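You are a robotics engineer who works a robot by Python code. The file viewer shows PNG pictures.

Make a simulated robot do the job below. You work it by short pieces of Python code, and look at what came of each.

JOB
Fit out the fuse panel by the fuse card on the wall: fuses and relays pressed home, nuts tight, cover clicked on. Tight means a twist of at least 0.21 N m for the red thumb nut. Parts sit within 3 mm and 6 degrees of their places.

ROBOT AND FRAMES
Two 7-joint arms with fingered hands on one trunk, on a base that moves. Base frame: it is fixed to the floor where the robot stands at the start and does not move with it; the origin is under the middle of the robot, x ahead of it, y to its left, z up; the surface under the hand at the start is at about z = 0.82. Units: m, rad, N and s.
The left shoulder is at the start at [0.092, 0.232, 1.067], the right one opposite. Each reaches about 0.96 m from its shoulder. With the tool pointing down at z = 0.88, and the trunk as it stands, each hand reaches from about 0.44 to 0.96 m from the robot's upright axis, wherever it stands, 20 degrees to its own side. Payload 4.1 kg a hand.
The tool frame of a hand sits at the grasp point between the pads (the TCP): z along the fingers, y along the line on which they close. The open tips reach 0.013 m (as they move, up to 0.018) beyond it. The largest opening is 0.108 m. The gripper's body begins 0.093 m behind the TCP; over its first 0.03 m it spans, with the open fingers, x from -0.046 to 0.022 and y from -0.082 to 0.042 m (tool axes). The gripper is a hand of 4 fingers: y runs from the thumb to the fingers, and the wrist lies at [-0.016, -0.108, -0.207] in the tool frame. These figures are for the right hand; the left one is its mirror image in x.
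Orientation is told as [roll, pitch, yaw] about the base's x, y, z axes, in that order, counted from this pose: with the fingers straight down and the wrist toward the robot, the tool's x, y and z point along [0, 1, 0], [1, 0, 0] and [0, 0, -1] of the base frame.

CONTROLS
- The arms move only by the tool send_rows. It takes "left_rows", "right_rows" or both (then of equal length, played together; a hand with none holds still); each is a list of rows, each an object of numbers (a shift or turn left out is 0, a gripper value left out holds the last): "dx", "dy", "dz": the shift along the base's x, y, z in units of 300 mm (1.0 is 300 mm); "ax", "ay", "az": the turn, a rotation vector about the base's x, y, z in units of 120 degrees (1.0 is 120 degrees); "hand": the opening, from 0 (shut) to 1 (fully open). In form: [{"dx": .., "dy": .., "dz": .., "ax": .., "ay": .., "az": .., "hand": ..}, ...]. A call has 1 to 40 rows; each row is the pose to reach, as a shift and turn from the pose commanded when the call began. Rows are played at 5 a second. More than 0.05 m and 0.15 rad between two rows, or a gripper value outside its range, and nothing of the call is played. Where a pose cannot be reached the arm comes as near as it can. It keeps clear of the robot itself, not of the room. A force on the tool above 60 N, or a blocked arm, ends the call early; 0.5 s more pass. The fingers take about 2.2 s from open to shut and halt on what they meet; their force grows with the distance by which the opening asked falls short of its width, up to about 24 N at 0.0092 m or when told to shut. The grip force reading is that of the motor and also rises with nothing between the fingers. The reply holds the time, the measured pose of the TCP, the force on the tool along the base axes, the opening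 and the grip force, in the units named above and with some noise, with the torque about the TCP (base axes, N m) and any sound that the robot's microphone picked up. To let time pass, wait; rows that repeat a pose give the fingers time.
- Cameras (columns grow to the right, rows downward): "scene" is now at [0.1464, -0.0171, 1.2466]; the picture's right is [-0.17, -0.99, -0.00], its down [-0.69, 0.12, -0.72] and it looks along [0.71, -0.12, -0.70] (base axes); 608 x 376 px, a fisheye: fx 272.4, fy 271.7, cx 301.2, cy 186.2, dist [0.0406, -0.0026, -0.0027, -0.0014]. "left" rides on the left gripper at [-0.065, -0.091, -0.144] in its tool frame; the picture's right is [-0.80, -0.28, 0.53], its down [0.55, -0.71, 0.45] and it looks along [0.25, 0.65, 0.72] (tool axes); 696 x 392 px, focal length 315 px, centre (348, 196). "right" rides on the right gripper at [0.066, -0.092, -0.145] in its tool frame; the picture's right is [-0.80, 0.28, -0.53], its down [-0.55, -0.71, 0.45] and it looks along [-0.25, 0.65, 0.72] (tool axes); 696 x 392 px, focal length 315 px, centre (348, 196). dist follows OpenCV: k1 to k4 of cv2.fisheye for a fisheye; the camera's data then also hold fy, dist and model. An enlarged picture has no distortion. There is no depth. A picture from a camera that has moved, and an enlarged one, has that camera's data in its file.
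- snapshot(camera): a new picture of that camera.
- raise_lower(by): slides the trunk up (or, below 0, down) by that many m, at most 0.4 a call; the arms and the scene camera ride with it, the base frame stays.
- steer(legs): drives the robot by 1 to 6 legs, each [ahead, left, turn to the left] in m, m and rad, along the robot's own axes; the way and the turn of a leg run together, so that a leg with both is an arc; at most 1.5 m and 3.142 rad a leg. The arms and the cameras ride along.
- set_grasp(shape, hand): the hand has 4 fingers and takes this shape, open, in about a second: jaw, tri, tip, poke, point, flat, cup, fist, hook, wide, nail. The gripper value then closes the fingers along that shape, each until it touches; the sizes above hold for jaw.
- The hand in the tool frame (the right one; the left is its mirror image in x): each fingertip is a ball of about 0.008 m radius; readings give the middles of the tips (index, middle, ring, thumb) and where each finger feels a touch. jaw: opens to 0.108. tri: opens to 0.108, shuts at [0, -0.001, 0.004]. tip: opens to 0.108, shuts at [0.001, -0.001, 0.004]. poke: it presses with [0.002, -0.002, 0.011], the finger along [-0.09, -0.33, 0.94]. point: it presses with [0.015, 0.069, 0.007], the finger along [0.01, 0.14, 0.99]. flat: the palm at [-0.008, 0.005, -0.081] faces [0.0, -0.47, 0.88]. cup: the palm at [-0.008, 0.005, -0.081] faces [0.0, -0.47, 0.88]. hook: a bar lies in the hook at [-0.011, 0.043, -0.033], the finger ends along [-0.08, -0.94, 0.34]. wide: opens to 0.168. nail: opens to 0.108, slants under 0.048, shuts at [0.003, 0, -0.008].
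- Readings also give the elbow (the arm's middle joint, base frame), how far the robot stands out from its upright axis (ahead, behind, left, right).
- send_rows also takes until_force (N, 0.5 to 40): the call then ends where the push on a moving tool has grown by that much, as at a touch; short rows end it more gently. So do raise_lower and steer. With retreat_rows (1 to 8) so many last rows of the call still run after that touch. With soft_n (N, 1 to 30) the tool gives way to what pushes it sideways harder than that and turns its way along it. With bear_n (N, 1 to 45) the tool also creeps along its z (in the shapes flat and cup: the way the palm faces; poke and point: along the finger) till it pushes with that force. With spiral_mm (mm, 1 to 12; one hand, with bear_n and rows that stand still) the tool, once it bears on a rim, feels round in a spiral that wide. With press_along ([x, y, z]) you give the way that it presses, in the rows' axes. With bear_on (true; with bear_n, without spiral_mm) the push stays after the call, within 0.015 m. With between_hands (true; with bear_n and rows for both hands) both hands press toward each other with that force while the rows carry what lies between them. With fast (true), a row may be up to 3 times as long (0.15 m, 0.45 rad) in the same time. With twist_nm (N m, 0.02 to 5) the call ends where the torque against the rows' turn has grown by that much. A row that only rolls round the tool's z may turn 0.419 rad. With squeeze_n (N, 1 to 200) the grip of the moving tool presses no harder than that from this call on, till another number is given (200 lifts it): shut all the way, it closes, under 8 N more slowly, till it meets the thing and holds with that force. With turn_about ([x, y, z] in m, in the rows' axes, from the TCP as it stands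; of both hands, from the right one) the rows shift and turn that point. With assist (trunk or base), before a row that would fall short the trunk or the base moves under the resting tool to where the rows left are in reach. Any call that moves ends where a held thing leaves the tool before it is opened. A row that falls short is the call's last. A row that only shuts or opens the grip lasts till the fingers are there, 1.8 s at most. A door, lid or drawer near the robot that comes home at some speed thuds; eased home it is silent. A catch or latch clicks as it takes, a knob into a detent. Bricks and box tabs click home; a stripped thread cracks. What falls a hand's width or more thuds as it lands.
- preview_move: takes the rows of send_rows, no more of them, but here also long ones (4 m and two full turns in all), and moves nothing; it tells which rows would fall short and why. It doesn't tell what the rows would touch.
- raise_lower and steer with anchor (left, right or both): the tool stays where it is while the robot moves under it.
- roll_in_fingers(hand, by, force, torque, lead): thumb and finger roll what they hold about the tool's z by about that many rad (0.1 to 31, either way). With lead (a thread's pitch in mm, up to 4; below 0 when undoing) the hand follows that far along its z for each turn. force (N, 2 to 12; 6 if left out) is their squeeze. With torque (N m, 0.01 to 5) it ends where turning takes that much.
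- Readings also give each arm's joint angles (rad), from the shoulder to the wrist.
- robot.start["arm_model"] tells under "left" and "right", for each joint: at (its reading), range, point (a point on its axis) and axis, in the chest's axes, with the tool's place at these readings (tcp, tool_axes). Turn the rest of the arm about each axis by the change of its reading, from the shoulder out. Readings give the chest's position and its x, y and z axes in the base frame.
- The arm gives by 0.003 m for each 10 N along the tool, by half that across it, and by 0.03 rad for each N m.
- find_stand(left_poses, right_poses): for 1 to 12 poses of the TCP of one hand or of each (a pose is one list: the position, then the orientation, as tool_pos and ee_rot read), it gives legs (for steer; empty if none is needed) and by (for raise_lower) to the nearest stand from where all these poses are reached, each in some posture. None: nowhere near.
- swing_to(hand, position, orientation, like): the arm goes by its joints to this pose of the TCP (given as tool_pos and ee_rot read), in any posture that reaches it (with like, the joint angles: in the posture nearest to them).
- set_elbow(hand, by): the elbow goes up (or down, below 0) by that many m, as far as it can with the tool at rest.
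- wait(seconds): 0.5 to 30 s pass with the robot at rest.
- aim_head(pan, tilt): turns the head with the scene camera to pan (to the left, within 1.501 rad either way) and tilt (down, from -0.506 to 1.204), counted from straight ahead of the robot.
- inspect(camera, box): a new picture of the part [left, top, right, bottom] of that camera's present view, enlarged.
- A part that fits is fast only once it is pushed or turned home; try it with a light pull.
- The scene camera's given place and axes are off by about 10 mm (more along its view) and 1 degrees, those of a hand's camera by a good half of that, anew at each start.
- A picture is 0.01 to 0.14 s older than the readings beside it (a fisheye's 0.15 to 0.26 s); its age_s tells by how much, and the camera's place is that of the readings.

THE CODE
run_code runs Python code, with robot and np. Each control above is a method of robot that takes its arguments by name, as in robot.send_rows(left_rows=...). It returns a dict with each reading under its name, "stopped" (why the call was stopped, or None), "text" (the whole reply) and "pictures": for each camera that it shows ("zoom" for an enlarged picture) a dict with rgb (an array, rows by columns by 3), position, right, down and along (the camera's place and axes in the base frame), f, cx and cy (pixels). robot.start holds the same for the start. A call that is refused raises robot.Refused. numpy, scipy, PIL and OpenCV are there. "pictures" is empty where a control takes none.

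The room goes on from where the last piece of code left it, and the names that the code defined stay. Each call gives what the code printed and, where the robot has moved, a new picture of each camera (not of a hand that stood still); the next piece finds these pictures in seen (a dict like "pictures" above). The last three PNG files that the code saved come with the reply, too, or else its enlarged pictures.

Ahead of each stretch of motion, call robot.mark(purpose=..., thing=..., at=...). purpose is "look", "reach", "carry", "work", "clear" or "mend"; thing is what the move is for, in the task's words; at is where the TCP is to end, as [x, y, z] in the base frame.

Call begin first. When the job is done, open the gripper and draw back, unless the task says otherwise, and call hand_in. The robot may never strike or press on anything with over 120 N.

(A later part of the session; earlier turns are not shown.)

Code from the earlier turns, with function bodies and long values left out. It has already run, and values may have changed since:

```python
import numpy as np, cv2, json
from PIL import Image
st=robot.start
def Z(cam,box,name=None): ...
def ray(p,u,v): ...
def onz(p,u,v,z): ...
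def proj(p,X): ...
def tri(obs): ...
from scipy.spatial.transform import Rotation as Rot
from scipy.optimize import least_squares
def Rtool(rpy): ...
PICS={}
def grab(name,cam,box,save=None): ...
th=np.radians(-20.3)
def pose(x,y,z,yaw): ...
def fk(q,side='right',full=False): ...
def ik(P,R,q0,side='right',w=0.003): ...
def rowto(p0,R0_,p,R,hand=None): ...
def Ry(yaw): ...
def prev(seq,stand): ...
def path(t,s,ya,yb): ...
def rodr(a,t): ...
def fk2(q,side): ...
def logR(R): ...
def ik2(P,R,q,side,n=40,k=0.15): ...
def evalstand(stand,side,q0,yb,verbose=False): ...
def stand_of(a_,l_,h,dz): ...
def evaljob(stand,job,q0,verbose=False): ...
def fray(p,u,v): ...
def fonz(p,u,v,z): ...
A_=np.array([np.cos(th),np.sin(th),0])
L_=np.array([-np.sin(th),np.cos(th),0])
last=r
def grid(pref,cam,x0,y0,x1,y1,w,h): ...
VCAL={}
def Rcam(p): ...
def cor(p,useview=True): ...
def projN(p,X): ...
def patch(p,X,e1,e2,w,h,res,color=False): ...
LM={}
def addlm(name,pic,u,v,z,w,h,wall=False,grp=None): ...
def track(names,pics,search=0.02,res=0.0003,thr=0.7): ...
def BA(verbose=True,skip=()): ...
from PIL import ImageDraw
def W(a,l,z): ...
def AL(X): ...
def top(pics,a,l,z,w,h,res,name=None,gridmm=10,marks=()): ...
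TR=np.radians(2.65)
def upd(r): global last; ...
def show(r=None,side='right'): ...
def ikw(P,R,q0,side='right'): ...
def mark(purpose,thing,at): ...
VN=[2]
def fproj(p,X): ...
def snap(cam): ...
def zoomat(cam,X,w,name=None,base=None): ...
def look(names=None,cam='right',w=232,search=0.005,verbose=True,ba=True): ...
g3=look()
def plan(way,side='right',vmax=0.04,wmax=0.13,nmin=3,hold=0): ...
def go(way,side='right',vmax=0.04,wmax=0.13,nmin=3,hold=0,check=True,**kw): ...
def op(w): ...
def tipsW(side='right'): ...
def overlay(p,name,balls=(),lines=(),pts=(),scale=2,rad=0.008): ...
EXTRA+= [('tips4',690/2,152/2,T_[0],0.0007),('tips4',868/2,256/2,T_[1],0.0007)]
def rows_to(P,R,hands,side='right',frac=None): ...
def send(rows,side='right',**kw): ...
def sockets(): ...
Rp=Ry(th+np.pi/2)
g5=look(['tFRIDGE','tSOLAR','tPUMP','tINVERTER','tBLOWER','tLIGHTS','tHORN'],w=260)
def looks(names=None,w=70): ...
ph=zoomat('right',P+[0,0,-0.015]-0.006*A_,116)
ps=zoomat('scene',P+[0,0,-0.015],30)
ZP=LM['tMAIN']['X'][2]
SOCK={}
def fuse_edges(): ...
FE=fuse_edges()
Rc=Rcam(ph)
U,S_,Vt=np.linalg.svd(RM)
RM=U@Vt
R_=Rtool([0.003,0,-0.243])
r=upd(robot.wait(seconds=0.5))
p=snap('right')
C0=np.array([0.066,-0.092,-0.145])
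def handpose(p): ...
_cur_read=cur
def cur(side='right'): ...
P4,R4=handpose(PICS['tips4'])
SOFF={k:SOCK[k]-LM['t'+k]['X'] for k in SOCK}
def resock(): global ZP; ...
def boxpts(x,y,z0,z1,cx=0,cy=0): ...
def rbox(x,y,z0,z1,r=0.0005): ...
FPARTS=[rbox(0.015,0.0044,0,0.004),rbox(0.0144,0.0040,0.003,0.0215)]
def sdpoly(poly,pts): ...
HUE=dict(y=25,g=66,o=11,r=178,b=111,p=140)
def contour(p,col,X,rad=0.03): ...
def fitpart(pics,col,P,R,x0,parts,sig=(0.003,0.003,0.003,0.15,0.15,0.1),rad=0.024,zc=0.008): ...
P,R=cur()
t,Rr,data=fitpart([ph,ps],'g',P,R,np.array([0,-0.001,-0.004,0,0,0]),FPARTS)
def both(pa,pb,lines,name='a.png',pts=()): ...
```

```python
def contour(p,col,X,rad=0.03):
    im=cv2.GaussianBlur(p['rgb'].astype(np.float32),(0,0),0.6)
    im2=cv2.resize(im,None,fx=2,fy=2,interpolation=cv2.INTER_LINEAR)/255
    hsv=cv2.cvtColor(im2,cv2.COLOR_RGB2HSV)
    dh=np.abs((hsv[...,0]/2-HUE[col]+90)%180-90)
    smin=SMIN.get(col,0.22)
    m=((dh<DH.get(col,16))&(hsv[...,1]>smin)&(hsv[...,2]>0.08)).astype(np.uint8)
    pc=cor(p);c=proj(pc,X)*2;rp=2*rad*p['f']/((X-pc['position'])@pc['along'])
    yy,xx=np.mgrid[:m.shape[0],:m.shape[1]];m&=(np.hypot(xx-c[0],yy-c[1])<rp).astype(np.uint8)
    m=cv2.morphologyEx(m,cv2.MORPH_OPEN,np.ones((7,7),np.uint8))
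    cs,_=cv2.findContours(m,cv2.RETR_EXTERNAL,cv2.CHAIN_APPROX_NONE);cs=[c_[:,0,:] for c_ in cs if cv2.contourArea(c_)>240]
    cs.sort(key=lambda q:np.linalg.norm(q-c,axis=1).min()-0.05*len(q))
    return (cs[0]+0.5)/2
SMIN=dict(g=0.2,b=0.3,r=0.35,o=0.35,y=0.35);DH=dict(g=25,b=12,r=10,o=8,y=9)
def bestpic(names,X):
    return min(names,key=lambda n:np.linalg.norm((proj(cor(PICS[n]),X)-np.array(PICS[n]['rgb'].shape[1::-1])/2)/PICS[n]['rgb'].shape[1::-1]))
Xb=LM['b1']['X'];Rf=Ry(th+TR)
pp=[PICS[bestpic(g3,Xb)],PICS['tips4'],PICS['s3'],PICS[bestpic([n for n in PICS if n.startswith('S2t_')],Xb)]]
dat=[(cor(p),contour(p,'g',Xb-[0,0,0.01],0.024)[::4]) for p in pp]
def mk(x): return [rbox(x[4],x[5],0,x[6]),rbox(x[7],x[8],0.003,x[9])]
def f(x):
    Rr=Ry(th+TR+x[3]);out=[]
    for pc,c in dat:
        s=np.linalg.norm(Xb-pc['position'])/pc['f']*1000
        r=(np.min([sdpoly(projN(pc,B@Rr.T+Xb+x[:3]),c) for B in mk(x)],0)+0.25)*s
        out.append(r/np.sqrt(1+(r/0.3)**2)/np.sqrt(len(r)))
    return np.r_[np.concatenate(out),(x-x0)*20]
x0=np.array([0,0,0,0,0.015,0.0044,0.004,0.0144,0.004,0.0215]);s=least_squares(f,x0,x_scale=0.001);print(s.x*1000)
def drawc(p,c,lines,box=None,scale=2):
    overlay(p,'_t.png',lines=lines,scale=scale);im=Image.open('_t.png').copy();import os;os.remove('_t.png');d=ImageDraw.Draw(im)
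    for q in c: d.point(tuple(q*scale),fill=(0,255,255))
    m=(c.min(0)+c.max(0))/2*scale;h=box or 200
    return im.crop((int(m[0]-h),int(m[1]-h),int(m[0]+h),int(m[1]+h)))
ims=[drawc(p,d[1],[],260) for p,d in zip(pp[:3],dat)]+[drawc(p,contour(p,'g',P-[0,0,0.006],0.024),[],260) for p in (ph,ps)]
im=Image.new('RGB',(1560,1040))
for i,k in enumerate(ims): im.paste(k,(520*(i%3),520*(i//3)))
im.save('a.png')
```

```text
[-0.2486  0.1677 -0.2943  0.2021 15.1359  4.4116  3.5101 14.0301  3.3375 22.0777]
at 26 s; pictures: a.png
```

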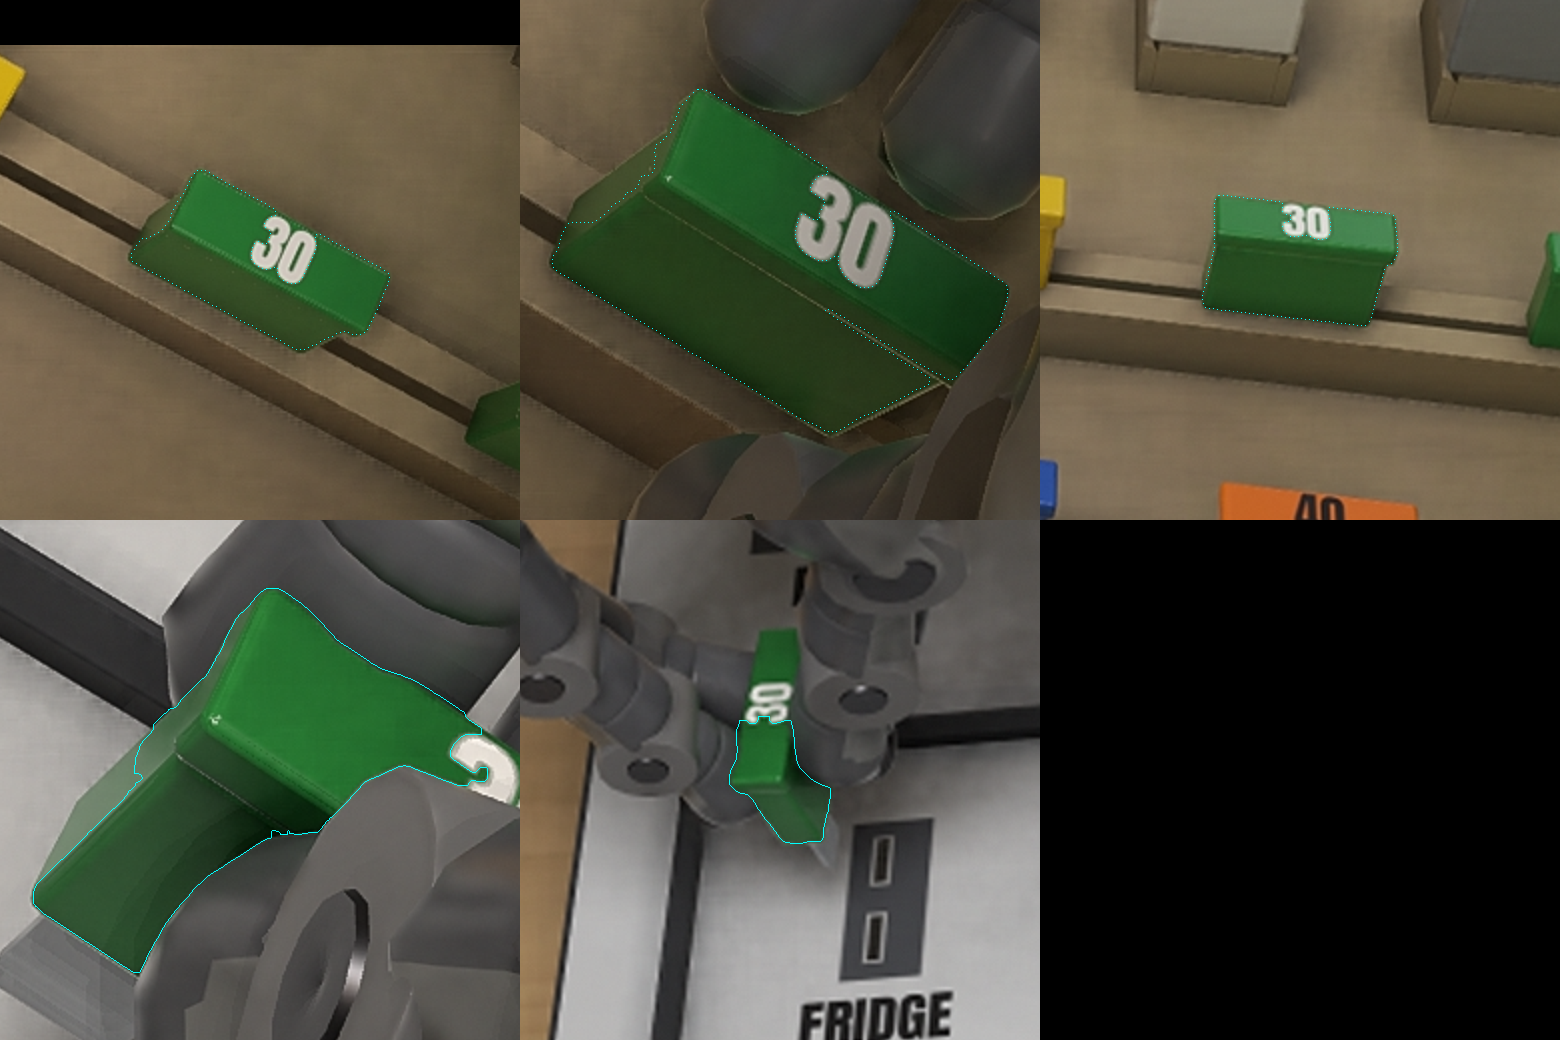

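```python
FPARTS=[rbox(0.015,0.0044,0,0.0036),rbox(0.014,0.0034,0.003,0.022)]
def fuse_edges():
    E=[]
    def box(x,y,z0,z1,cx=0):
        c=[(cx+x,y),(cx+x,-y),(cx-x,-y),(cx-x,y)]
        for i in range(4):
            a,b=c[i],c[(i+1)%4]
            E.extend([[(*a,z0),(*b,z0)],[(*a,z1),(*b,z1)],[(*a,z0),(*a,z1)]])
    box(0.015,0.0044,0,0.0036);box(0.014,0.0034,0.0036,0.022)
    box(0.004,0.0005,0.022,0.034,0.0082);box(0.004,0.0005,0.022,0.034,-0.0082)
    return np.array(E)
FE=fuse_edges()
SMIN=dict(g=0.14,b=0.2,r=0.25,o=0.3,y=0.3);DH=dict(g=25,b=12,r=10,o=8,y=9)
def contour2(p,col,M,grow=0.005):
    im=cv2.GaussianBlur(p['rgb'].astype(np.float32),(0,0),0.6)
    hsv=cv2.cvtColor(cv2.resize(im,None,fx=2,fy=2,interpolation=cv2.INTER_LINEAR)/255,cv2.COLOR_RGB2HSV)
    dh=np.abs((hsv[...,0]/2-HUE[col]+90)%180-90)
    smin=SMIN[col] if p['cam']!='scene' else max(0.3,SMIN[col])
    m=((dh<DH[col])&(hsv[...,1]>smin)&(hsv[...,2]>0.10)).astype(np.uint8)
    pc=cor(p);allp=np.concatenate(M);roi=np.zeros_like(m)
    cv2.fillConvexPoly(roi,cv2.convexHull((projN(pc,allp)*2).astype(np.int32)),1)
    g=grow*2*p['f']/((allp.mean(0)-pc['position'])@pc['along'])
    m&=(cv2.distanceTransform(1-roi,cv2.DIST_L2,3)<g).astype(np.uint8)
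    m=cv2.morphologyEx(m,cv2.MORPH_OPEN,np.ones((7,7),np.uint8))
    cs,_=cv2.findContours(m,cv2.RETR_EXTERNAL,cv2.CHAIN_APPROX_NONE)
    amax=max(cv2.contourArea(c_) for c_ in cs)
    return (np.concatenate([c_[:,0,:] for c_ in cs if cv2.contourArea(c_)>0.06*amax])+0.5)/2
def fitpart(pics,col,P,R,x0,parts,sig=(0.003,0.003,0.003,0.12,0.12,0.08),zc=0.008,quiet=False):
    def model(x): 
        Rr=Rot.from_rotvec(x[3:]).as_matrix();return [((B-[0,0,zc])@Rr.T+[0,0,zc]+x[:3])@R.T+P for B in parts]
    x=np.array(x0,float)
    for cs,grow in ((2.0,0.006),(1.0,0.003),(0.5,0.002),(0.25,0.0015)):
        data=[]
        for p in pics:
            pc=cor(p);c=contour2(p,col,model(x),grow);c=c[::max(1,len(c)//300)]
            data.append((pc,c,((P-pc['position'])@pc['along'])/p['f']))
        def res(x): 
            M=model(x);return [(np.min([sdpoly(projN(pc,B),c) for B in M],0)+(0.0 if pc['cam']!='scene' else -0.4))*s*1000 for pc,c,s in data]
        def f(x):
            out=[]
            for r,(pc,c,s) in zip(res(x),data):
                w=1/(0.15 if pc['cam']!='scene' else 0.25)/np.sqrt(len(r)/20)
                out.append(w*np.where(r>0,r/np.sqrt(np.sqrt(1+(r/(2*cs))**2)),r/np.sqrt(1+(r/cs)**2)))
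            return np.r_[np.concatenate(out),(x-x0)/sig]
        x=least_squares(f,x,x_scale=[.001]*3+[.05]*3).x
    Rr=Rot.from_rotvec(x[3:]).as_matrix();t=x[:3]+[0,0,zc]-Rr@[0,0,zc]
    if not quiet: print('fit top-centre mm',np.round(t*1000,2),'rot deg',np.round(np.degrees(x[3:]),1),'inliers',[round(float((np.abs(r)<0.35).mean()),2) for r in res(x)])
    return t,Rr,data
t,Rr,data=fitpart([ph,ps],'g',P,R,np.array([0,-0.001,-0.002,0,0,0]),FPARTS)
both(ph,ps,(FE@Rr.T+t)@R.T+P)
_=fitpart([ph],'g',P,R,np.array([0,-0.001,-0.002,0,0,0]),FPARTS)
print('blade tip centre',AL(P+R@(t+Rr@[0,0,0.034])),AL(SOCK['FRIDGE']))
```

```text
fit top-centre mm [-0.62 -1.16 -3.05] rot deg [ 5.  -4.1  4.3] inliers [0.51, 0.35]
fit top-centre mm [-0.8  -0.91 -2.47] rot deg [ 4.8 -4.   4.1] inliers [0.53]
blade tip centre [0.5229 0.4094 0.8732] [0.5189 0.409  0.852 ]
at 26 s; pictures: a.png
```

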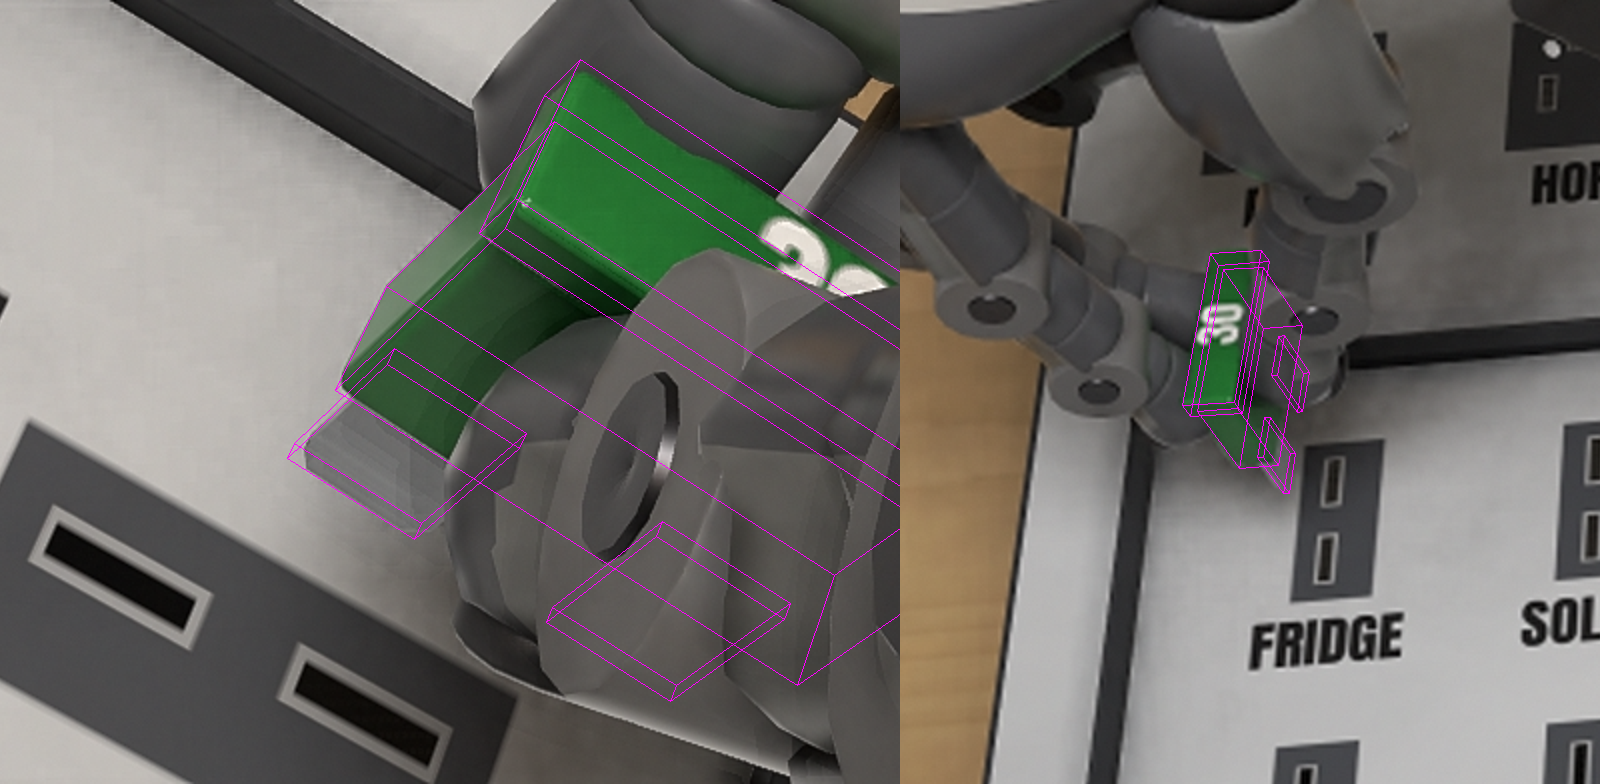

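```python
def hand_for(Xtip,Rpart,t,Rr,ztip=0.034):
    R=Rpart@Rr.T;return Xtip-R@(t+Rr@[0,0,ztip]),R
def meas(col,t,Rr,sock,usescene=True,name='a.png',parts=None,edges=None,ztip=0.034):
    parts=parts or FPARTS;edges=FE if edges is None else edges
    P,R=cur();c=P+R@(t+Rr@[0.005,0,0.016])
    ph=zoomat('right',c,116);ps=zoomat('scene',c,30);ps['view']='scene6'
    x0=np.r_[t-[0,0,0.008]+Rr@[0,0,0.008],Rot.from_matrix(Rr).as_rotvec()]
    t,Rr,_=fitpart([ph,ps] if usescene else [ph],col,P,R,x0,parts)
    tip=P+R@(t+Rr@[0,0,ztip]);e=Rot.from_matrix(Rp.T@R@Rr).as_rotvec()
    print('tip - socket (a,l,z) mm',np.round(AL(tip-sock)*1000,2),'tilt deg',np.round(np.degrees(e),1))
    sl=[[sock+A_*(c0+a*0.0045)+L_*b*0.001 for a,b in((1,1),(1,-1),(-1,-1),(-1,1),(1,1))] for c0 in(0.0082,-0.0082)]
    both(ph,ps,list((edges@Rr.T+t)@R.T+P)+sl,name)
    return t,Rr
S=SOCK['FRIDGE'];Pt,Rt=hand_for(S+[0,0,0.003],Rp,t,Rr)
mark('carry','30 A fuse to FRIDGE',Pt)
go([(Pt,Rt,None,0.008)],nmin=4)
t,Rr=meas('g',t,Rr,S)
```

```text
t 27.3 AL [0.5184 0.408  0.8852] rot [ 4.13 -5.04 94.5 ] F [-0.8, 0.7, 0.5] M [0.01, 0.01, 0.02] w 0.0009 gf 20.2 q [1.056, 0.258, -1.148, 1.237, 1.501, -0.878, -0.585] stop None
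   > right_touch: [[0.0092, 0.0026, 0.004], [-0.0089, 0.0031, 0.0031], -, [0.0011, -0.0055, 0.0023]]
   > right joints allow a turn about the tool's z of: [2.443, -0.524]
fit top-centre mm [ 0.38 -0.66 -4.58] rot deg [11.4 -2.9  4.3] inliers [0.28, 0.27]
tip - socket (a,l,z) mm [-2.19 -4.88  3.73] tilt deg [ 6.6  1.1 -0.7]
at 27 s; pictures: scene, right, a.png
```

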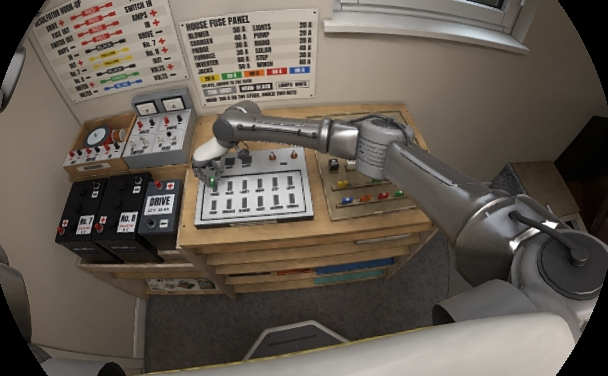

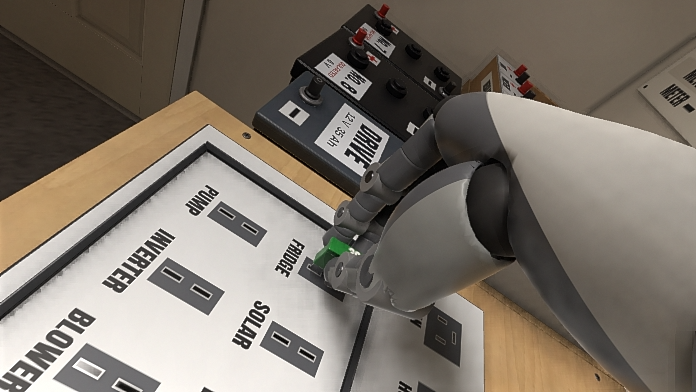

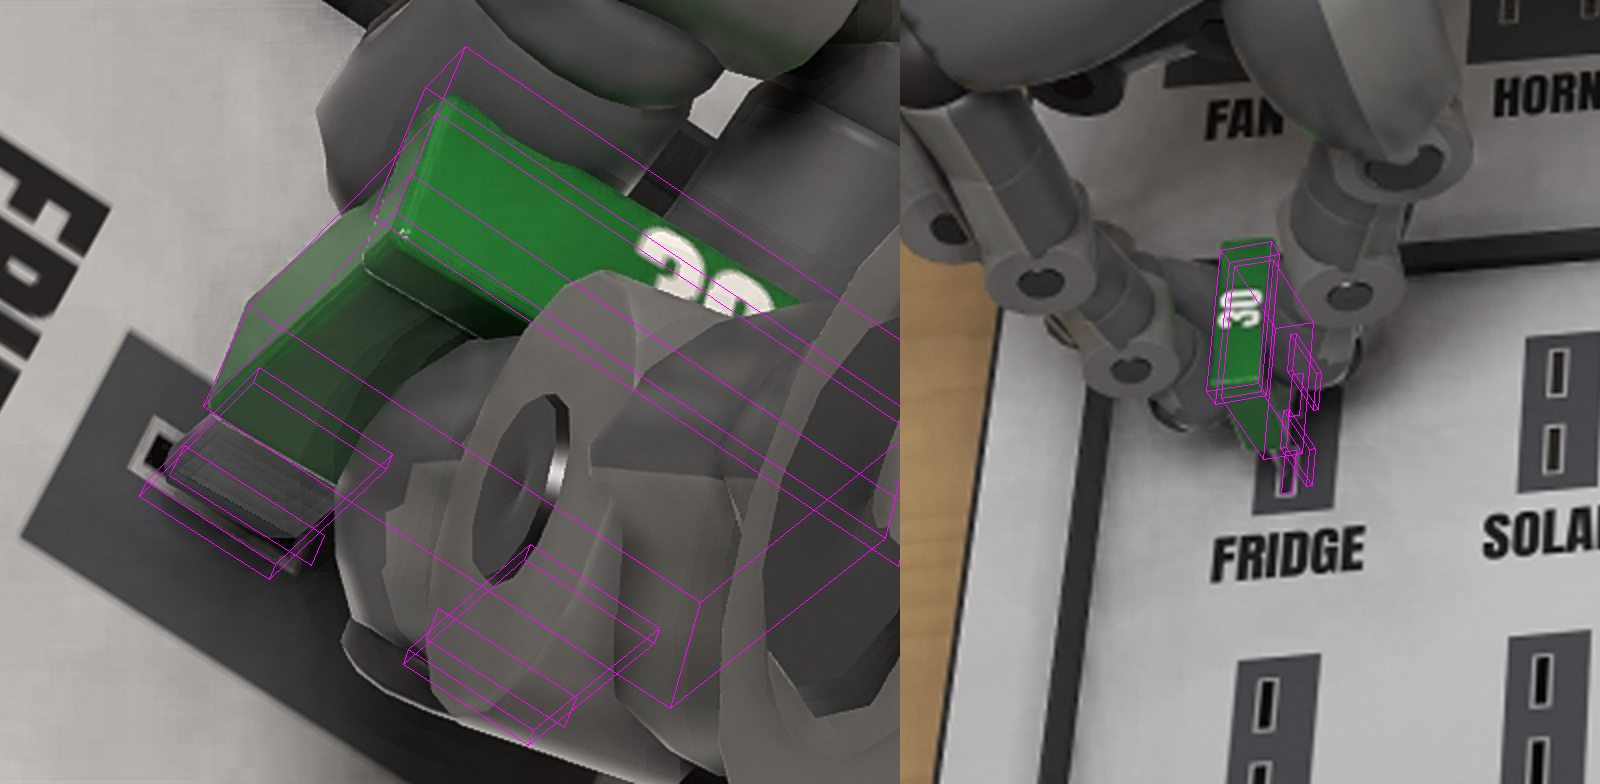

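```python
P,R=cur();t0=np.array([-0.00062,-0.00116,-0.00305]);Rr0=Rot.from_rotvec(np.radians([5,-4.1,4.3])).as_matrix()
c=P+R@(t0+Rr0@[0.005,0,0.016]);ph=zoomat('right',c,116);ps=zoomat('scene',c,30);ps['view']='scene6'
M=[(B@Rr0.T+t0)@R.T+P for B in FPARTS]
ims=[drawc(p,contour2(p,'g',M,0.004),(FE@Rr0.T+t0)@R.T+P,380) for p in (ph,ps)]
im=Image.new('RGB',(1520,760))
for i,k in enumerate(ims): im.paste(k,(760*i,0))
im.save('a.png');print(last['right_fingertips'],AL(P),AL(Pt))
```

```text
[[0.009, 0.0075, 0.0047], [-0.0096, 0.0068, 0.004], [-0.0268, -0.0045, -0.071], [0.0009, -0.0109, 0.0033]] [0.5173 0.4091 0.885 ] [0.518  0.4104 0.8861]
at 27 s; pictures: a.png
```

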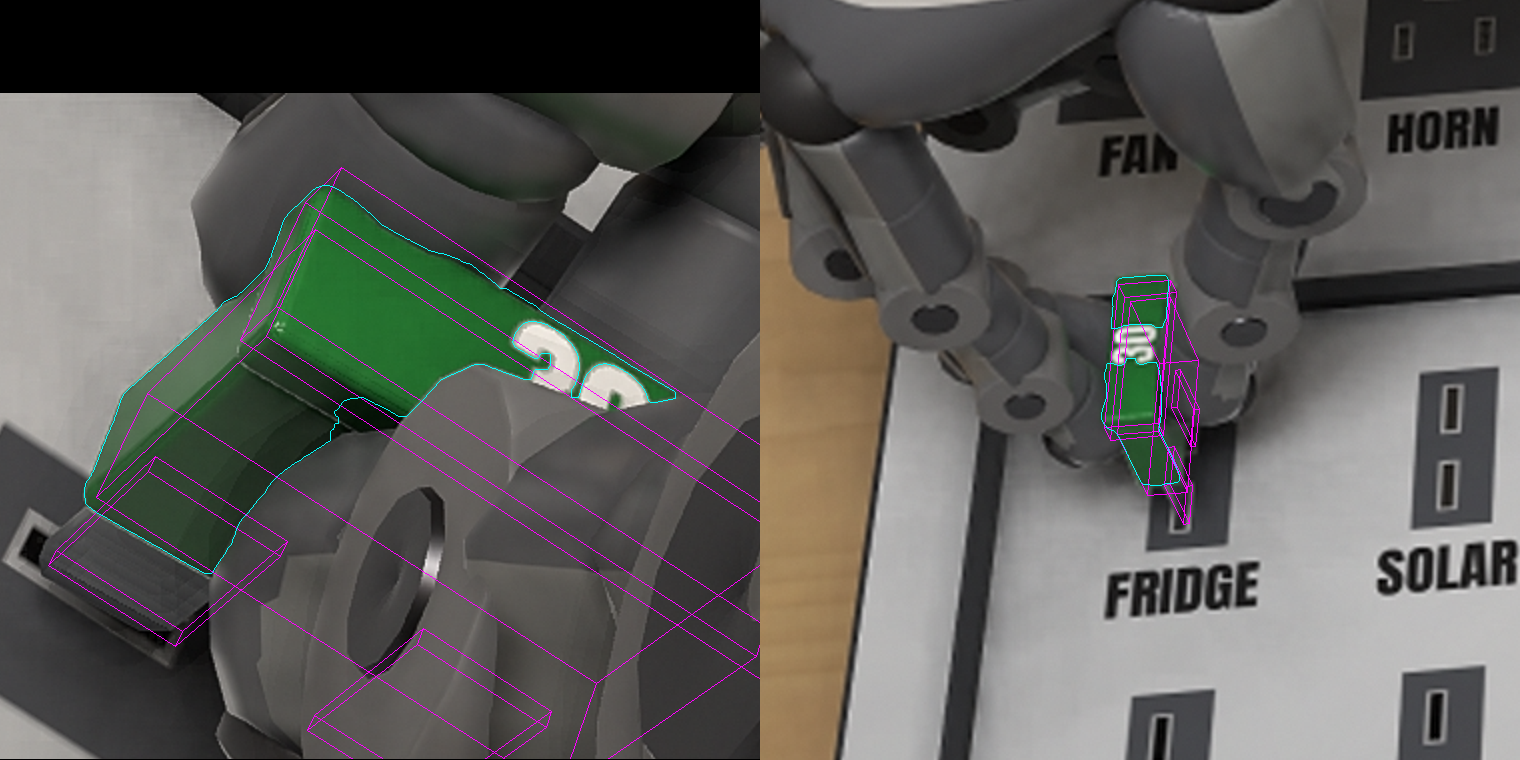

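```python
def register(cam,X,names=None,w=None,search=0.004,maxd=0.11,quiet=False):
    """new view of cam, corrected on nearby landmarks; returns view name"""
    VN[0]+=1;view=f'{cam}{VN[0]}';b=snap(cam);bc=cor(b);got=[];vis=[]
    w=w or (60 if cam=='scene' else 260)
    names=names or [k for k,l in LM.items() if not l.get('gone') and l['grp']!='card' and len(l['obs'])>1 and np.linalg.norm((l['X']-X)[:2])<maxd]
    for k in names:
        Xk=LM[k]['X']
        if cam!='scene':
            if (Xk-bc['position'])@bc['along']<0.05: continue
            u,v=proj(bc,Xk)
            if not(15<u<680 and 15<v<377): continue
        vis.append(k)
        def inside(n):
            u,v=proj(cor(PICS[n]),Xk);H_,W_=PICS[n]['rgb'].shape[:2];return 80<u<W_-80 and 80<v<H_-80
        if any(inside(n) for n in got): continue
        p=zoomat(cam,Xk,w,base=b);p['view']=view;n=f'{view}_{len(got)}';PICS[n]=p;got.append(n)
    track(vis,got,search=search,thr=0.9,res=0.00025)
    hit=[k for k in vis if view in LM[k]['obs']]
    def f(x):
        VCAL[view]=x;out=[]
        for k in hit:
            n,uv,s=LM[k]['obs'][view];p=cor(PICS[n]);d=np.linalg.norm(LM[k]['X']-p['position'])
            r=(proj(p,LM[k]['X'])-uv)*d/p['f']/0.00015;out.append(r/np.sqrt(np.sqrt(1+(r@r)/4)))
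        return np.concatenate(out+[x/np.array([0.002]*3+[0.0005]*3)])
    s=least_squares(f,np.zeros(6),x_scale=0.001);f(s.x)
    if not quiet: print(view,len(hit),'marks',np.round(s.x*1000,1),'rms mm',round(float(np.sqrt(np.mean(s.fun[:-6]**2))*0.15),2) if hit else None)
    return view
def truepose(view):
    p=PICS[view+'_0'];P,R=handpose(p);v=VCAL.get(view,np.zeros(6));Rv=Rot.from_rotvec(v[:3]).as_matrix()
    return p['position']+v[3:]+Rv@(P-p['position']),Rv@R
def meas(col,t,Rr,sock,usescene=True,name='a.png',parts=None,edges=None,ztip=0.034,Rgoal=None):
    global ph,ps,PT,RT
    parts=parts or FPARTS;edges=FE if edges is None else edges;Rgoal=Rp if Rgoal is None else Rgoal
    vh=register('right',sock);vs=register('scene',sock)
    P,R=truepose(vh);PT,RT=P,R;c=P+R@(t+Rr@[0.005,0,0.016])
    ph=zoomat('right',c,116);ph['view']=vh;ps=zoomat('scene',c,30);ps['view']=vs
    x0=np.r_[t-[0,0,0.008]+Rr@[0,0,0.008],Rot.from_matrix(Rr).as_rotvec()]
    if usescene: fitpart([ph],col,P,R,x0,parts)
    t,Rr,_=fitpart([ph,ps] if usescene else [ph],col,P,R,x0,parts)
    tip=P+R@(t+Rr@[0,0,ztip]);e=Rot.from_matrix(Rgoal.T@R@Rr).as_rotvec()
    print('tip - socket (a,l,z) mm',np.round(AL(tip-sock)*1000,2),'tilt deg',np.round(np.degrees(e),1))
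    sl=[[sock+A_*(c0+a*0.0045)+L_*b*0.001 for a,b in((1,1),(1,-1),(-1,-1),(-1,1),(1,1))] for c0 in(0.0082,-0.0082)]
    both(ph,ps,list((edges@Rr.T+t)@R.T+P)+sl,name)
    return t,Rr
t,Rr=meas('g',t0,Rr0,S)
```

```text
right7 4 marks [-0.6 -2.8 -0.8  1.  -0.  -0.3] rms mm 0.03
scene8 7 marks [-0.2  0.2 -0.9 -0.1 -0.   0. ] rms mm 0.02
fit top-centre mm [-0.14 -1.43 -3.14] rot deg [ 4.7 -2.2 -0.1] inliers [0.52]
fit top-centre mm [-0.12 -1.13 -3.05] rot deg [ 6.9 -2.7  3.4] inliers [0.45, 0.33]
tip - socket (a,l,z) mm [-0.47 -2.16  1.82] tilt deg [ 2.1  1.3 -1.3]
at 27 s; pictures: a.png
```

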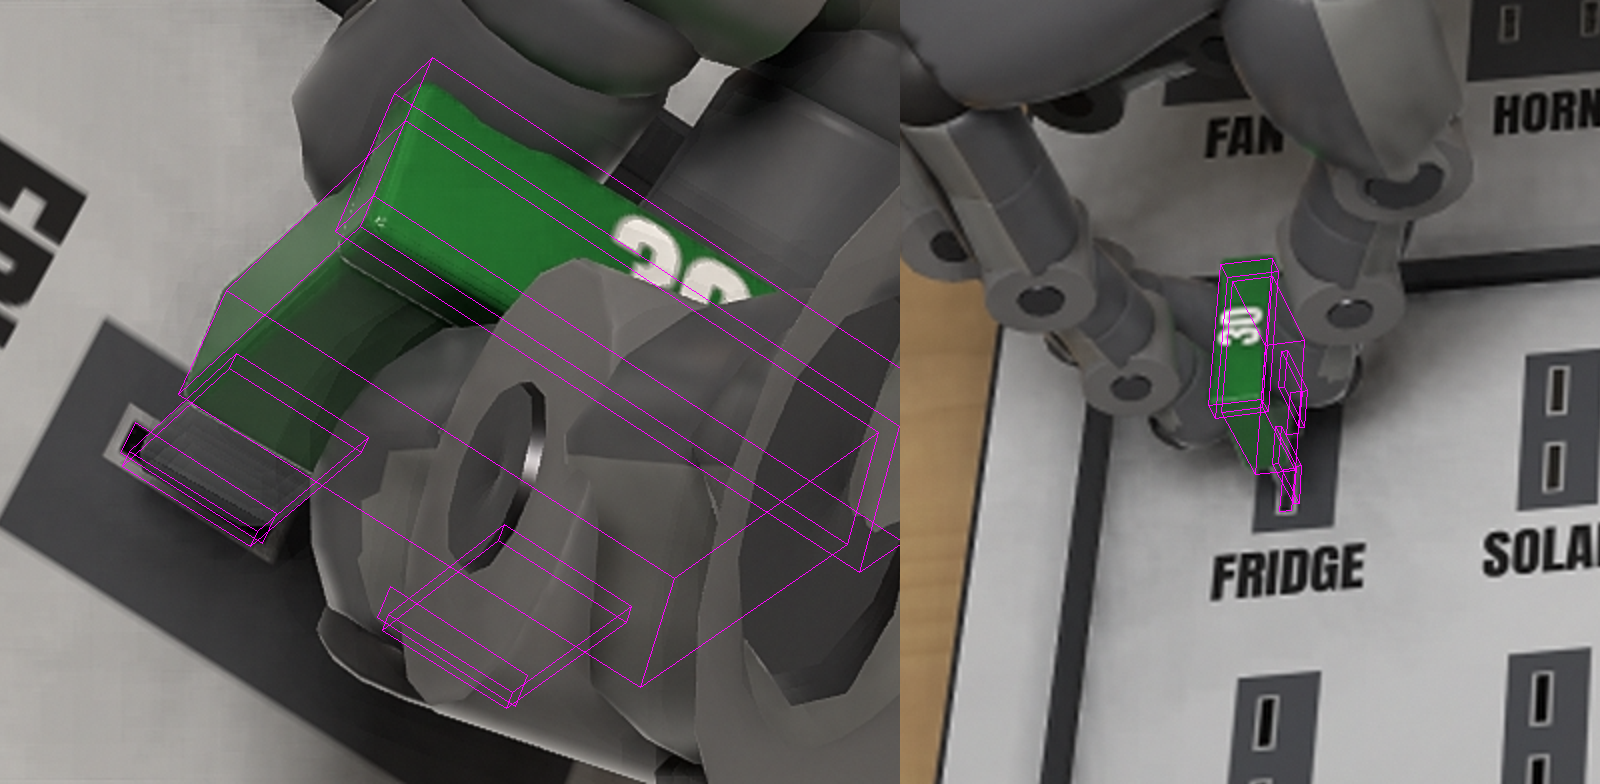

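```python
from scipy.ndimage import map_coordinates,gaussian_filter
def boxsamples(x,y,z0,z1,step,r=0.0004,skiptop=False,cx=0):
    """samples on box edges: point, direction, two face normals"""
    out=[];c=r*0.29
    lo=np.array([cx-x,-y,z0]);hi=np.array([cx+x,y,z1])
    for ax in range(3):
        o=[i for i in range(3) if i!=ax]
        for s1 in(0,1):
            for s2 in(0,1):
                n1=np.zeros(3);n1[o[0]]=2*s1-1;n2=np.zeros(3);n2[o[1]]=2*s2-1
                if skiptop and (n1[2]<0 or n2[2]<0): continue
                d=np.zeros(3);d[ax]=1
                for u in np.arange(lo[ax]+0.0009,hi[ax]-0.0008,step):
                    p=np.zeros(3);p[ax]=u;p[o[0]]=(lo,hi)[s1][o[0]];p[o[1]]=(lo,hi)[s2][o[1]]
                    out.append(np.r_[p-c*(n1+n2),d,n1,n2])
    return np.array(out)
FS=[boxsamples(0.015,0.0044,0,0.0036,0.0005),boxsamples(0.014,0.0034,0.0036,0.022,0.0005,skiptop=True)]
def colmask(p,col):
    hsv=cv2.cvtColor(cv2.GaussianBlur(p['rgb'].astype(np.float32),(0,0),0.8)/255,cv2.COLOR_RGB2HSV)
    dh=np.abs((hsv[...,0]/2-HUE[col]+90)%180-90)
    return ((dh<DH[col]+2)&(hsv[...,1]>SMIN[col])&(hsv[...,2]>0.08)).astype(np.float32)
def edgefit(pics,col,P,R,t,Rr,FS=FS,parts=None,sig=(0.003,0.003,0.003,0.12,0.12,0.08),zc=0.008,ranges=(1.6,1.2,0.8,0.6,0.5),quiet=False):
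    parts=parts or FPARTS
    x=np.r_[t-[0,0,zc]+Rr@[0,0,zc],Rot.from_matrix(Rr).as_rotvec()];x0=x.copy()
    Sall=np.concatenate(FS);own=np.concatenate([np.full(len(s),i) for i,s in enumerate(FS)])
    def tf(x,B): return ((B-[0,0,zc])@Rot.from_rotvec(x[3:]).as_matrix().T+[0,0,zc]+x[:3])@R.T+P
    pre=[]
    for p in pics:
        y=cv2.cvtColor(p['rgb'],cv2.COLOR_RGB2YCrCb).astype(float)
        pre.append((cor(p),[gaussian_filter(y[...,i],0.8) for i in range(3)],colmask(p,col) if col else None))
    for rg in ranges:
        Rw=R@Rot.from_rotvec(x[3:]).as_matrix();X=tf(x,Sall[:,:3]);data=[]
        for pc,ch,m in pre:
            v=pc['position']-X;v/=np.linalg.norm(v,axis=1,keepdims=True)
            f1=((Sall[:,6:9]@Rw.T)*v).sum(1);f2=((Sall[:,9:12]@Rw.T)*v).sum(1)
            uv=projN(pc,X);T=projN(pc,X+Sall[:,3:6]@Rw.T*0.001)-uv;T/=np.linalg.norm(T,axis=1,keepdims=True);N=np.c_[T[:,1],-T[:,0]]
            mmpx=((P-pc['position'])@pc['along'])/pc['f']*1000
            sds=np.array([sdpoly(projN(pc,tf(x,B)),uv) for B in parts])
            sil=(sds.min(0)*mmpx>-0.25)&((f1>0)!=(f2>0))
            inner=(f1>0.12)&(f2>0.12)&((own==0)|(sds[0]*mmpx>0.5))
            ok=sil|(inner&(pc['cam']!='scene'))
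            if col is None: ok=sil|inner
            if m is not None:
                g=max(0.7/mmpx,2.5);mv=[map_coordinates(m,[uv[:,1]-.5+s*g*N[:,1],uv[:,0]-.5+s*g*N[:,0]],order=1) for s in(1,-1)]
                ok&=np.where(sil,np.maximum(*mv)>0.5,np.minimum(*mv)>0.5)
            ss=np.arange(-rg/mmpx-1,rg/mmpx+1.01,0.25)
            pts=uv[:,None,:]+ss[None,:,None]*N[:,None,:]-0.5
            G=0
            for c_,w in zip(ch,(1,2.0,2.0)):
                pr=sum(map_coordinates(c_,[pts[...,1]+k*T[:,1:2],pts[...,0]+k*T[:,0:1]],order=1) for k in(-1.5,0,1.5))/3
                G=G+(w*np.gradient(pr,0.25,axis=1))**2
            G=np.sqrt(G);j=(G*np.exp(-0.5*(ss*mmpx/rg/1.2)**2)).argmax(1);g_=G[np.arange(len(j)),j]
            ok&=(g_>1.5)&(j>2)&(j<len(ss)-3)
            w=np.where(sil,1,0.6)*np.minimum(1,g_/5)/(0.12 if pc['cam']!='scene' else 0.25)
            data.append((pc,np.where(ok)[0],(uv+ss[j][:,None]*N)[ok],N[ok],w[ok],mmpx))
        def res(x): return [((projN(pc,tf(x,Sall[ix,:3]))-q)*N).sum(1)*mm for pc,ix,q,N,w,mm in data]
        def f(x): return np.r_[np.concatenate([0.4*d[4]*r/np.sqrt(1+(r/(rg*0.4))**2)**0.8 for r,d in zip(res(x),data)]),(x-x0)/sig]
        x=least_squares(f,x,x_scale=[.001]*3+[.05]*3).x
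    Rr=Rot.from_rotvec(x[3:]).as_matrix();t=x[:3]+[0,0,zc]-Rr@[0,0,zc]
    if not quiet: print('edge fit mm',np.round(t*1000,2),'deg',np.round(np.degrees(x[3:]),1),'in',[(int((np.abs(r)<0.2).sum()),len(r)) for r in res(x)])
    return t,Rr
x0=np.array([0,-0.001,-0.003,0.05,-0.03,0.03])
ta,Ra,_=fitpart([ph],'g',PT,RT,x0,FPARTS)
tb,Rb=edgefit([ph],'g',PT,RT,ta,Ra)
tc,Rc_=edgefit([ph,ps],'g',PT,RT,tb,Rb)
td,Rd=edgefit([ph,ps],'g',PT,RT,t,Rr)
for t_,R_ in((ta,Ra),(tb,Rb),(tc,Rc_),(td,Rd)): print(np.round(AL(PT+RT@(t_+R_@[0,0,0.034])-S)*1000,2))
both(ph,ps,(FE@Rc_.T+tc)@RT.T+PT)
```

```text
fit top-centre mm [-0.2  -1.33 -3.  ] rot deg [ 4.7 -2.2 -0.3] inliers [0.53]
edge fit mm [ 0.44 -2.76 -4.4 ] deg [ 2.9 -2.5  0.4] in [(110, 143)]
edge fit mm [-0.63 -0.79 -1.2 ] deg [ 4.2 -2.1  1.6] in [(118, 144), (101, 138)]
edge fit mm [-0.68 -0.75 -1.02] deg [ 4.2 -2.1  1.8] in [(121, 145), (108, 138)]
[-0.69 -1.01  1.74]
[-1.02 -1.53  3.07]
[-0.53 -0.07 -0.03]
[-0.51  0.02 -0.2 ]
at 27 s; pictures: a.png
```

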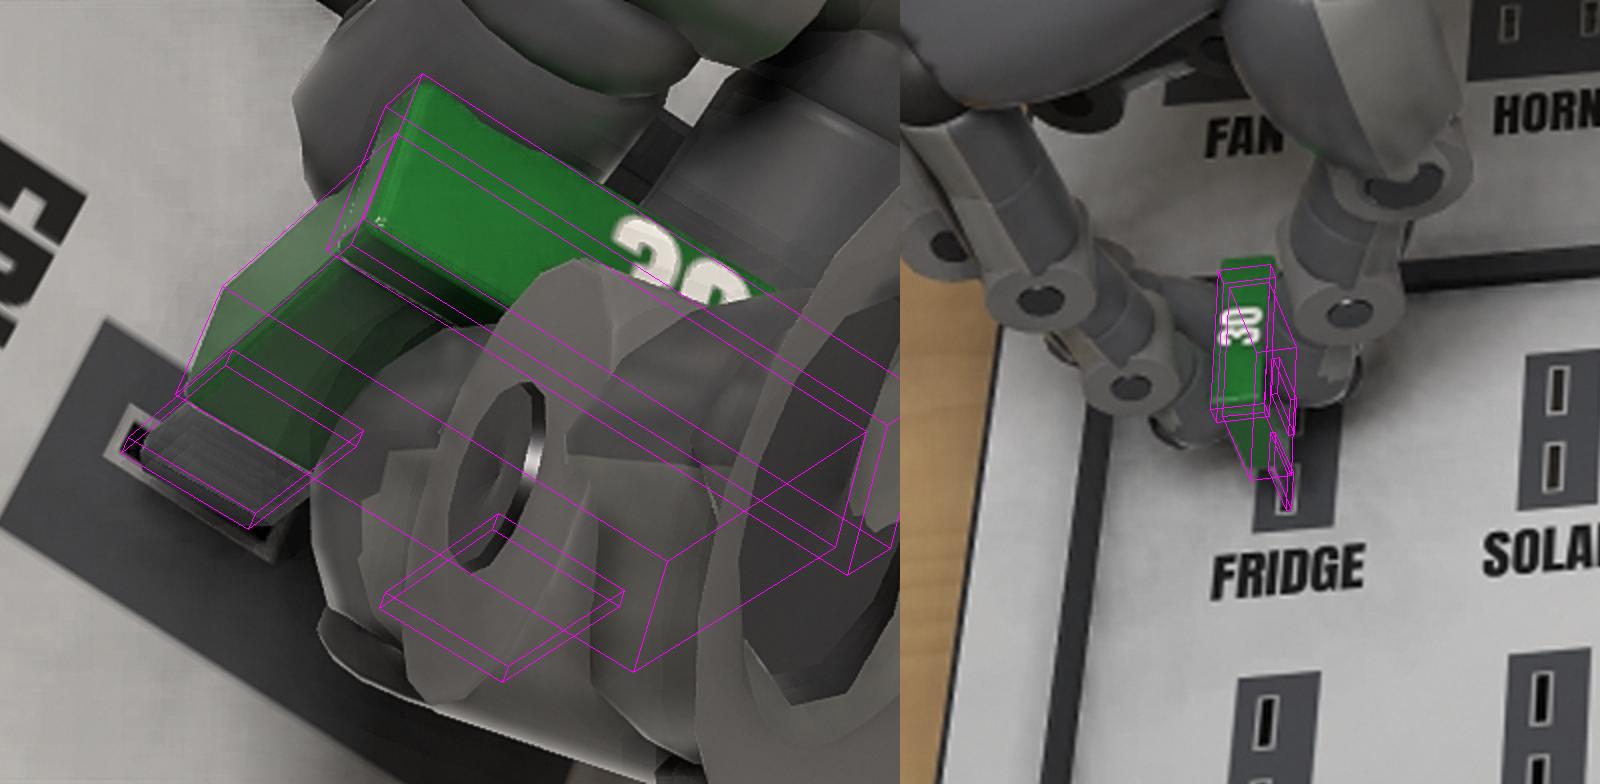

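```python
ps_old,ph_old=ps,ph
r=upd(robot.wait(seconds=0.5));show();print(last['right_fingertips'])
vh=register('right',S);vs=register('scene',S);PT,RT=truepose(vh);c=PT+RT@(t+Rr@[0.005,0,0.016])
ph=zoomat('right',c,116);ph['view']=vh;ps=zoomat('scene',c,30);ps['view']=vs
print(AL(PT))
ta,Ra,_=fitpart([ph,ps],'g',PT,RT,x0,FPARTS)
tc,Rc_=edgefit([ph,ps],'g',PT,RT,ta,Ra)
for t_,R_ in((ta,Ra),(tc,Rc_)): print(np.round(AL(PT+RT@(t_+R_@[0,0,0.034])-S)*1000,2))
both(ph,ps,(FE@Rc_.T+tc)@RT.T+PT)
```

```text
t 27.8 AL [0.5184 0.408  0.8853] rot [ 4.13 -4.93 94.5 ] F [-0.7, 0.8, -0.4] M [-0.01, 0.01, 0.01] w 0.0008 gf 20.1 q [1.058, 0.258, -1.148, 1.237, 1.499, -0.878, -0.583] stop None
   > right_mean force: [0.03, 0.19, -0.32]
   > right_touch: [[0.0112, 0.0022, 0.0023], [-0.0102, 0.0028, 0.0031], -, [0.0007, -0.006, 0.0023]]
[[0.0115, 0.0054, 0.0049], [-0.0098, 0.0075, 0.0037], [-0.0268, -0.0045, -0.071], [0.0009, -0.0109, 0.0033]]
right9 4 marks [-0.5 -2.7 -0.8  1.  -0.  -0.2] rms mm 0.03
scene10 7 marks [-0.2  0.3 -0.8 -0.1 -0.   0.1] rms mm 0.03
[0.5188 0.4094 0.8849]
fit top-centre mm [ 0.29 -1.97 -4.21] rot deg [ 7.  -1.9 -0.3] inliers [0.43, 0.32]
edge fit mm [ 0.49 -2.55 -4.23] deg [ 3.8 -2.2 -3. ] in [(98, 146), (124, 169)]
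[-1.05 -3.21  3.04]
[-1.11 -1.89  3.  ]
at 28 s; pictures: scene, a.png
```

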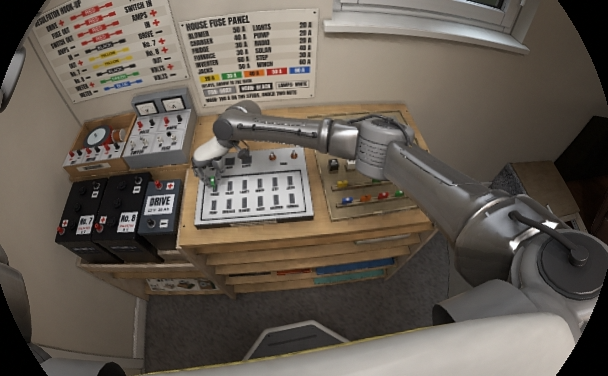

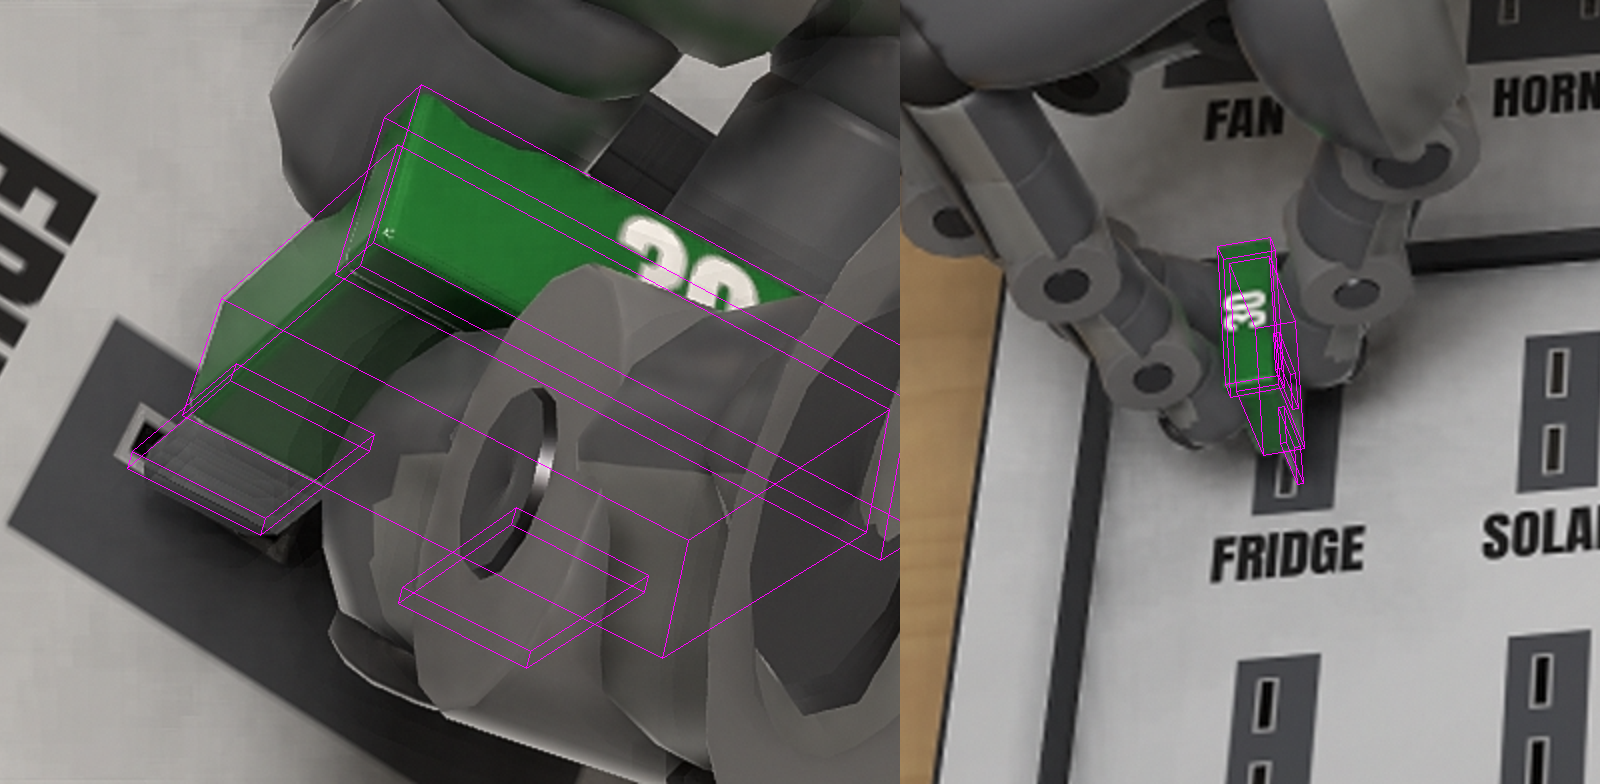

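```python
def meas(col,t,Rr,sock,name='a.png',ztip=0.034,Rgoal=None,quiet=False,usescene=True):
    global ph,ps,PT,RT
    Rgoal=Rp if Rgoal is None else Rgoal
    vh=register('right',sock,quiet=True);vs=register('scene',sock,quiet=True)
    P,R=truepose(vh);PT,RT=P,R;c=P+R@(t+Rr@[0.005,0,0.016])
    ph=zoomat('right',c,116);ph['view']=vh;ps=zoomat('scene',c,30);ps['view']=vs
    x0=np.array([0,-0.0015,t[2],0.05,-0.03,0.0])
    ta,Ra,_=fitpart([ph],col,P,R,x0,FPARTS,sig=(0.003,0.001,0.0015,0.12,0.12,0.12),quiet=quiet)
    t,Rr=edgefit([ph,ps] if usescene else [ph],col,P,R,ta,Ra,sig=(0.003,0.002,0.002,0.12,0.12,0.12))
    tip=P+R@(t+Rr@[0,0,ztip]);e=Rot.from_matrix(Rgoal.T@R@Rr).as_rotvec()
    print('tip - socket (a,l,z) mm',np.round(AL(tip-sock)*1000,2),'tilt deg',np.round(np.degrees(e),1),'tips',last['right_fingertips'][:2],last['right_fingertips'][3])
    sl=[[sock+A_*(c0+a*0.0045)+L_*b*0.001 for a,b in((1,1),(1,-1),(-1,-1),(-1,1),(1,1))] for c0 in(0.0082,-0.0082)]
    both(ph,ps,list((FE@Rr.T+t)@R.T+P)+sl,name)
    return t,Rr
def rows_rel(P0,R0_,P,R,n=2,hand=None,hold=0):
    r=rowto(P0,R0_,P,R,hand);out=[]
    for i in range(1,n+1): out.append({k:(v*i/n if k!='hand' else v) for k,v in r.items()})
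    return out+[out[-1]]*hold
Rm=Rot.from_rotvec(np.radians([3.8,-2.2,0.0])).as_matrix()
Pt,Rt=hand_for(S+[0,0,0.003],Rp,tc,Rm)
mark('carry','30 A fuse to FRIDGE',Pt)
send(rows_rel(PT,RT,Pt,Rt,3,hand=0.0),squeeze_n=11)
t,Rr=meas('g',tc,Rc_,S)
```

```text
t 28.9 AL [0.518  0.4099 0.8843] rot [ 1.95 -3.95 89.97] F [-0.4, 1.2, -0.5] M [0.01, 0.03, 0.0] w 0.0012 gf 11.4 q [1.052, 0.279, -1.208, 1.314, 1.363, -0.803, -0.394] stop None
   > right_touch: [[0.0102, 0.0016, 0.0039], [-0.0105, 0.0024, 0.0031], -, [0.0008, -0.0059, 0.0017]]
   > right joints allow a turn about the tool's z of: [2.094, -0.698]
fit top-centre mm [-0.29 -1.86 -2.98] rot deg [ 4.4 -1.7 -2. ] inliers [0.54]
edge fit mm [ 0.19 -2.76 -3.99] deg [ 3.5 -1.9 -2. ] in [(112, 155), (97, 147)]
tip - socket (a,l,z) mm [-0.66  1.26  2.79] tilt deg [-0.7 -0.3 -2. ] tips [[0.0102, 0.0067, 0.0049], [-0.0098, 0.0075, 0.0037]] [0.0003, -0.0122, 0.0028]
at 29 s; pictures: scene, right, a.png
```

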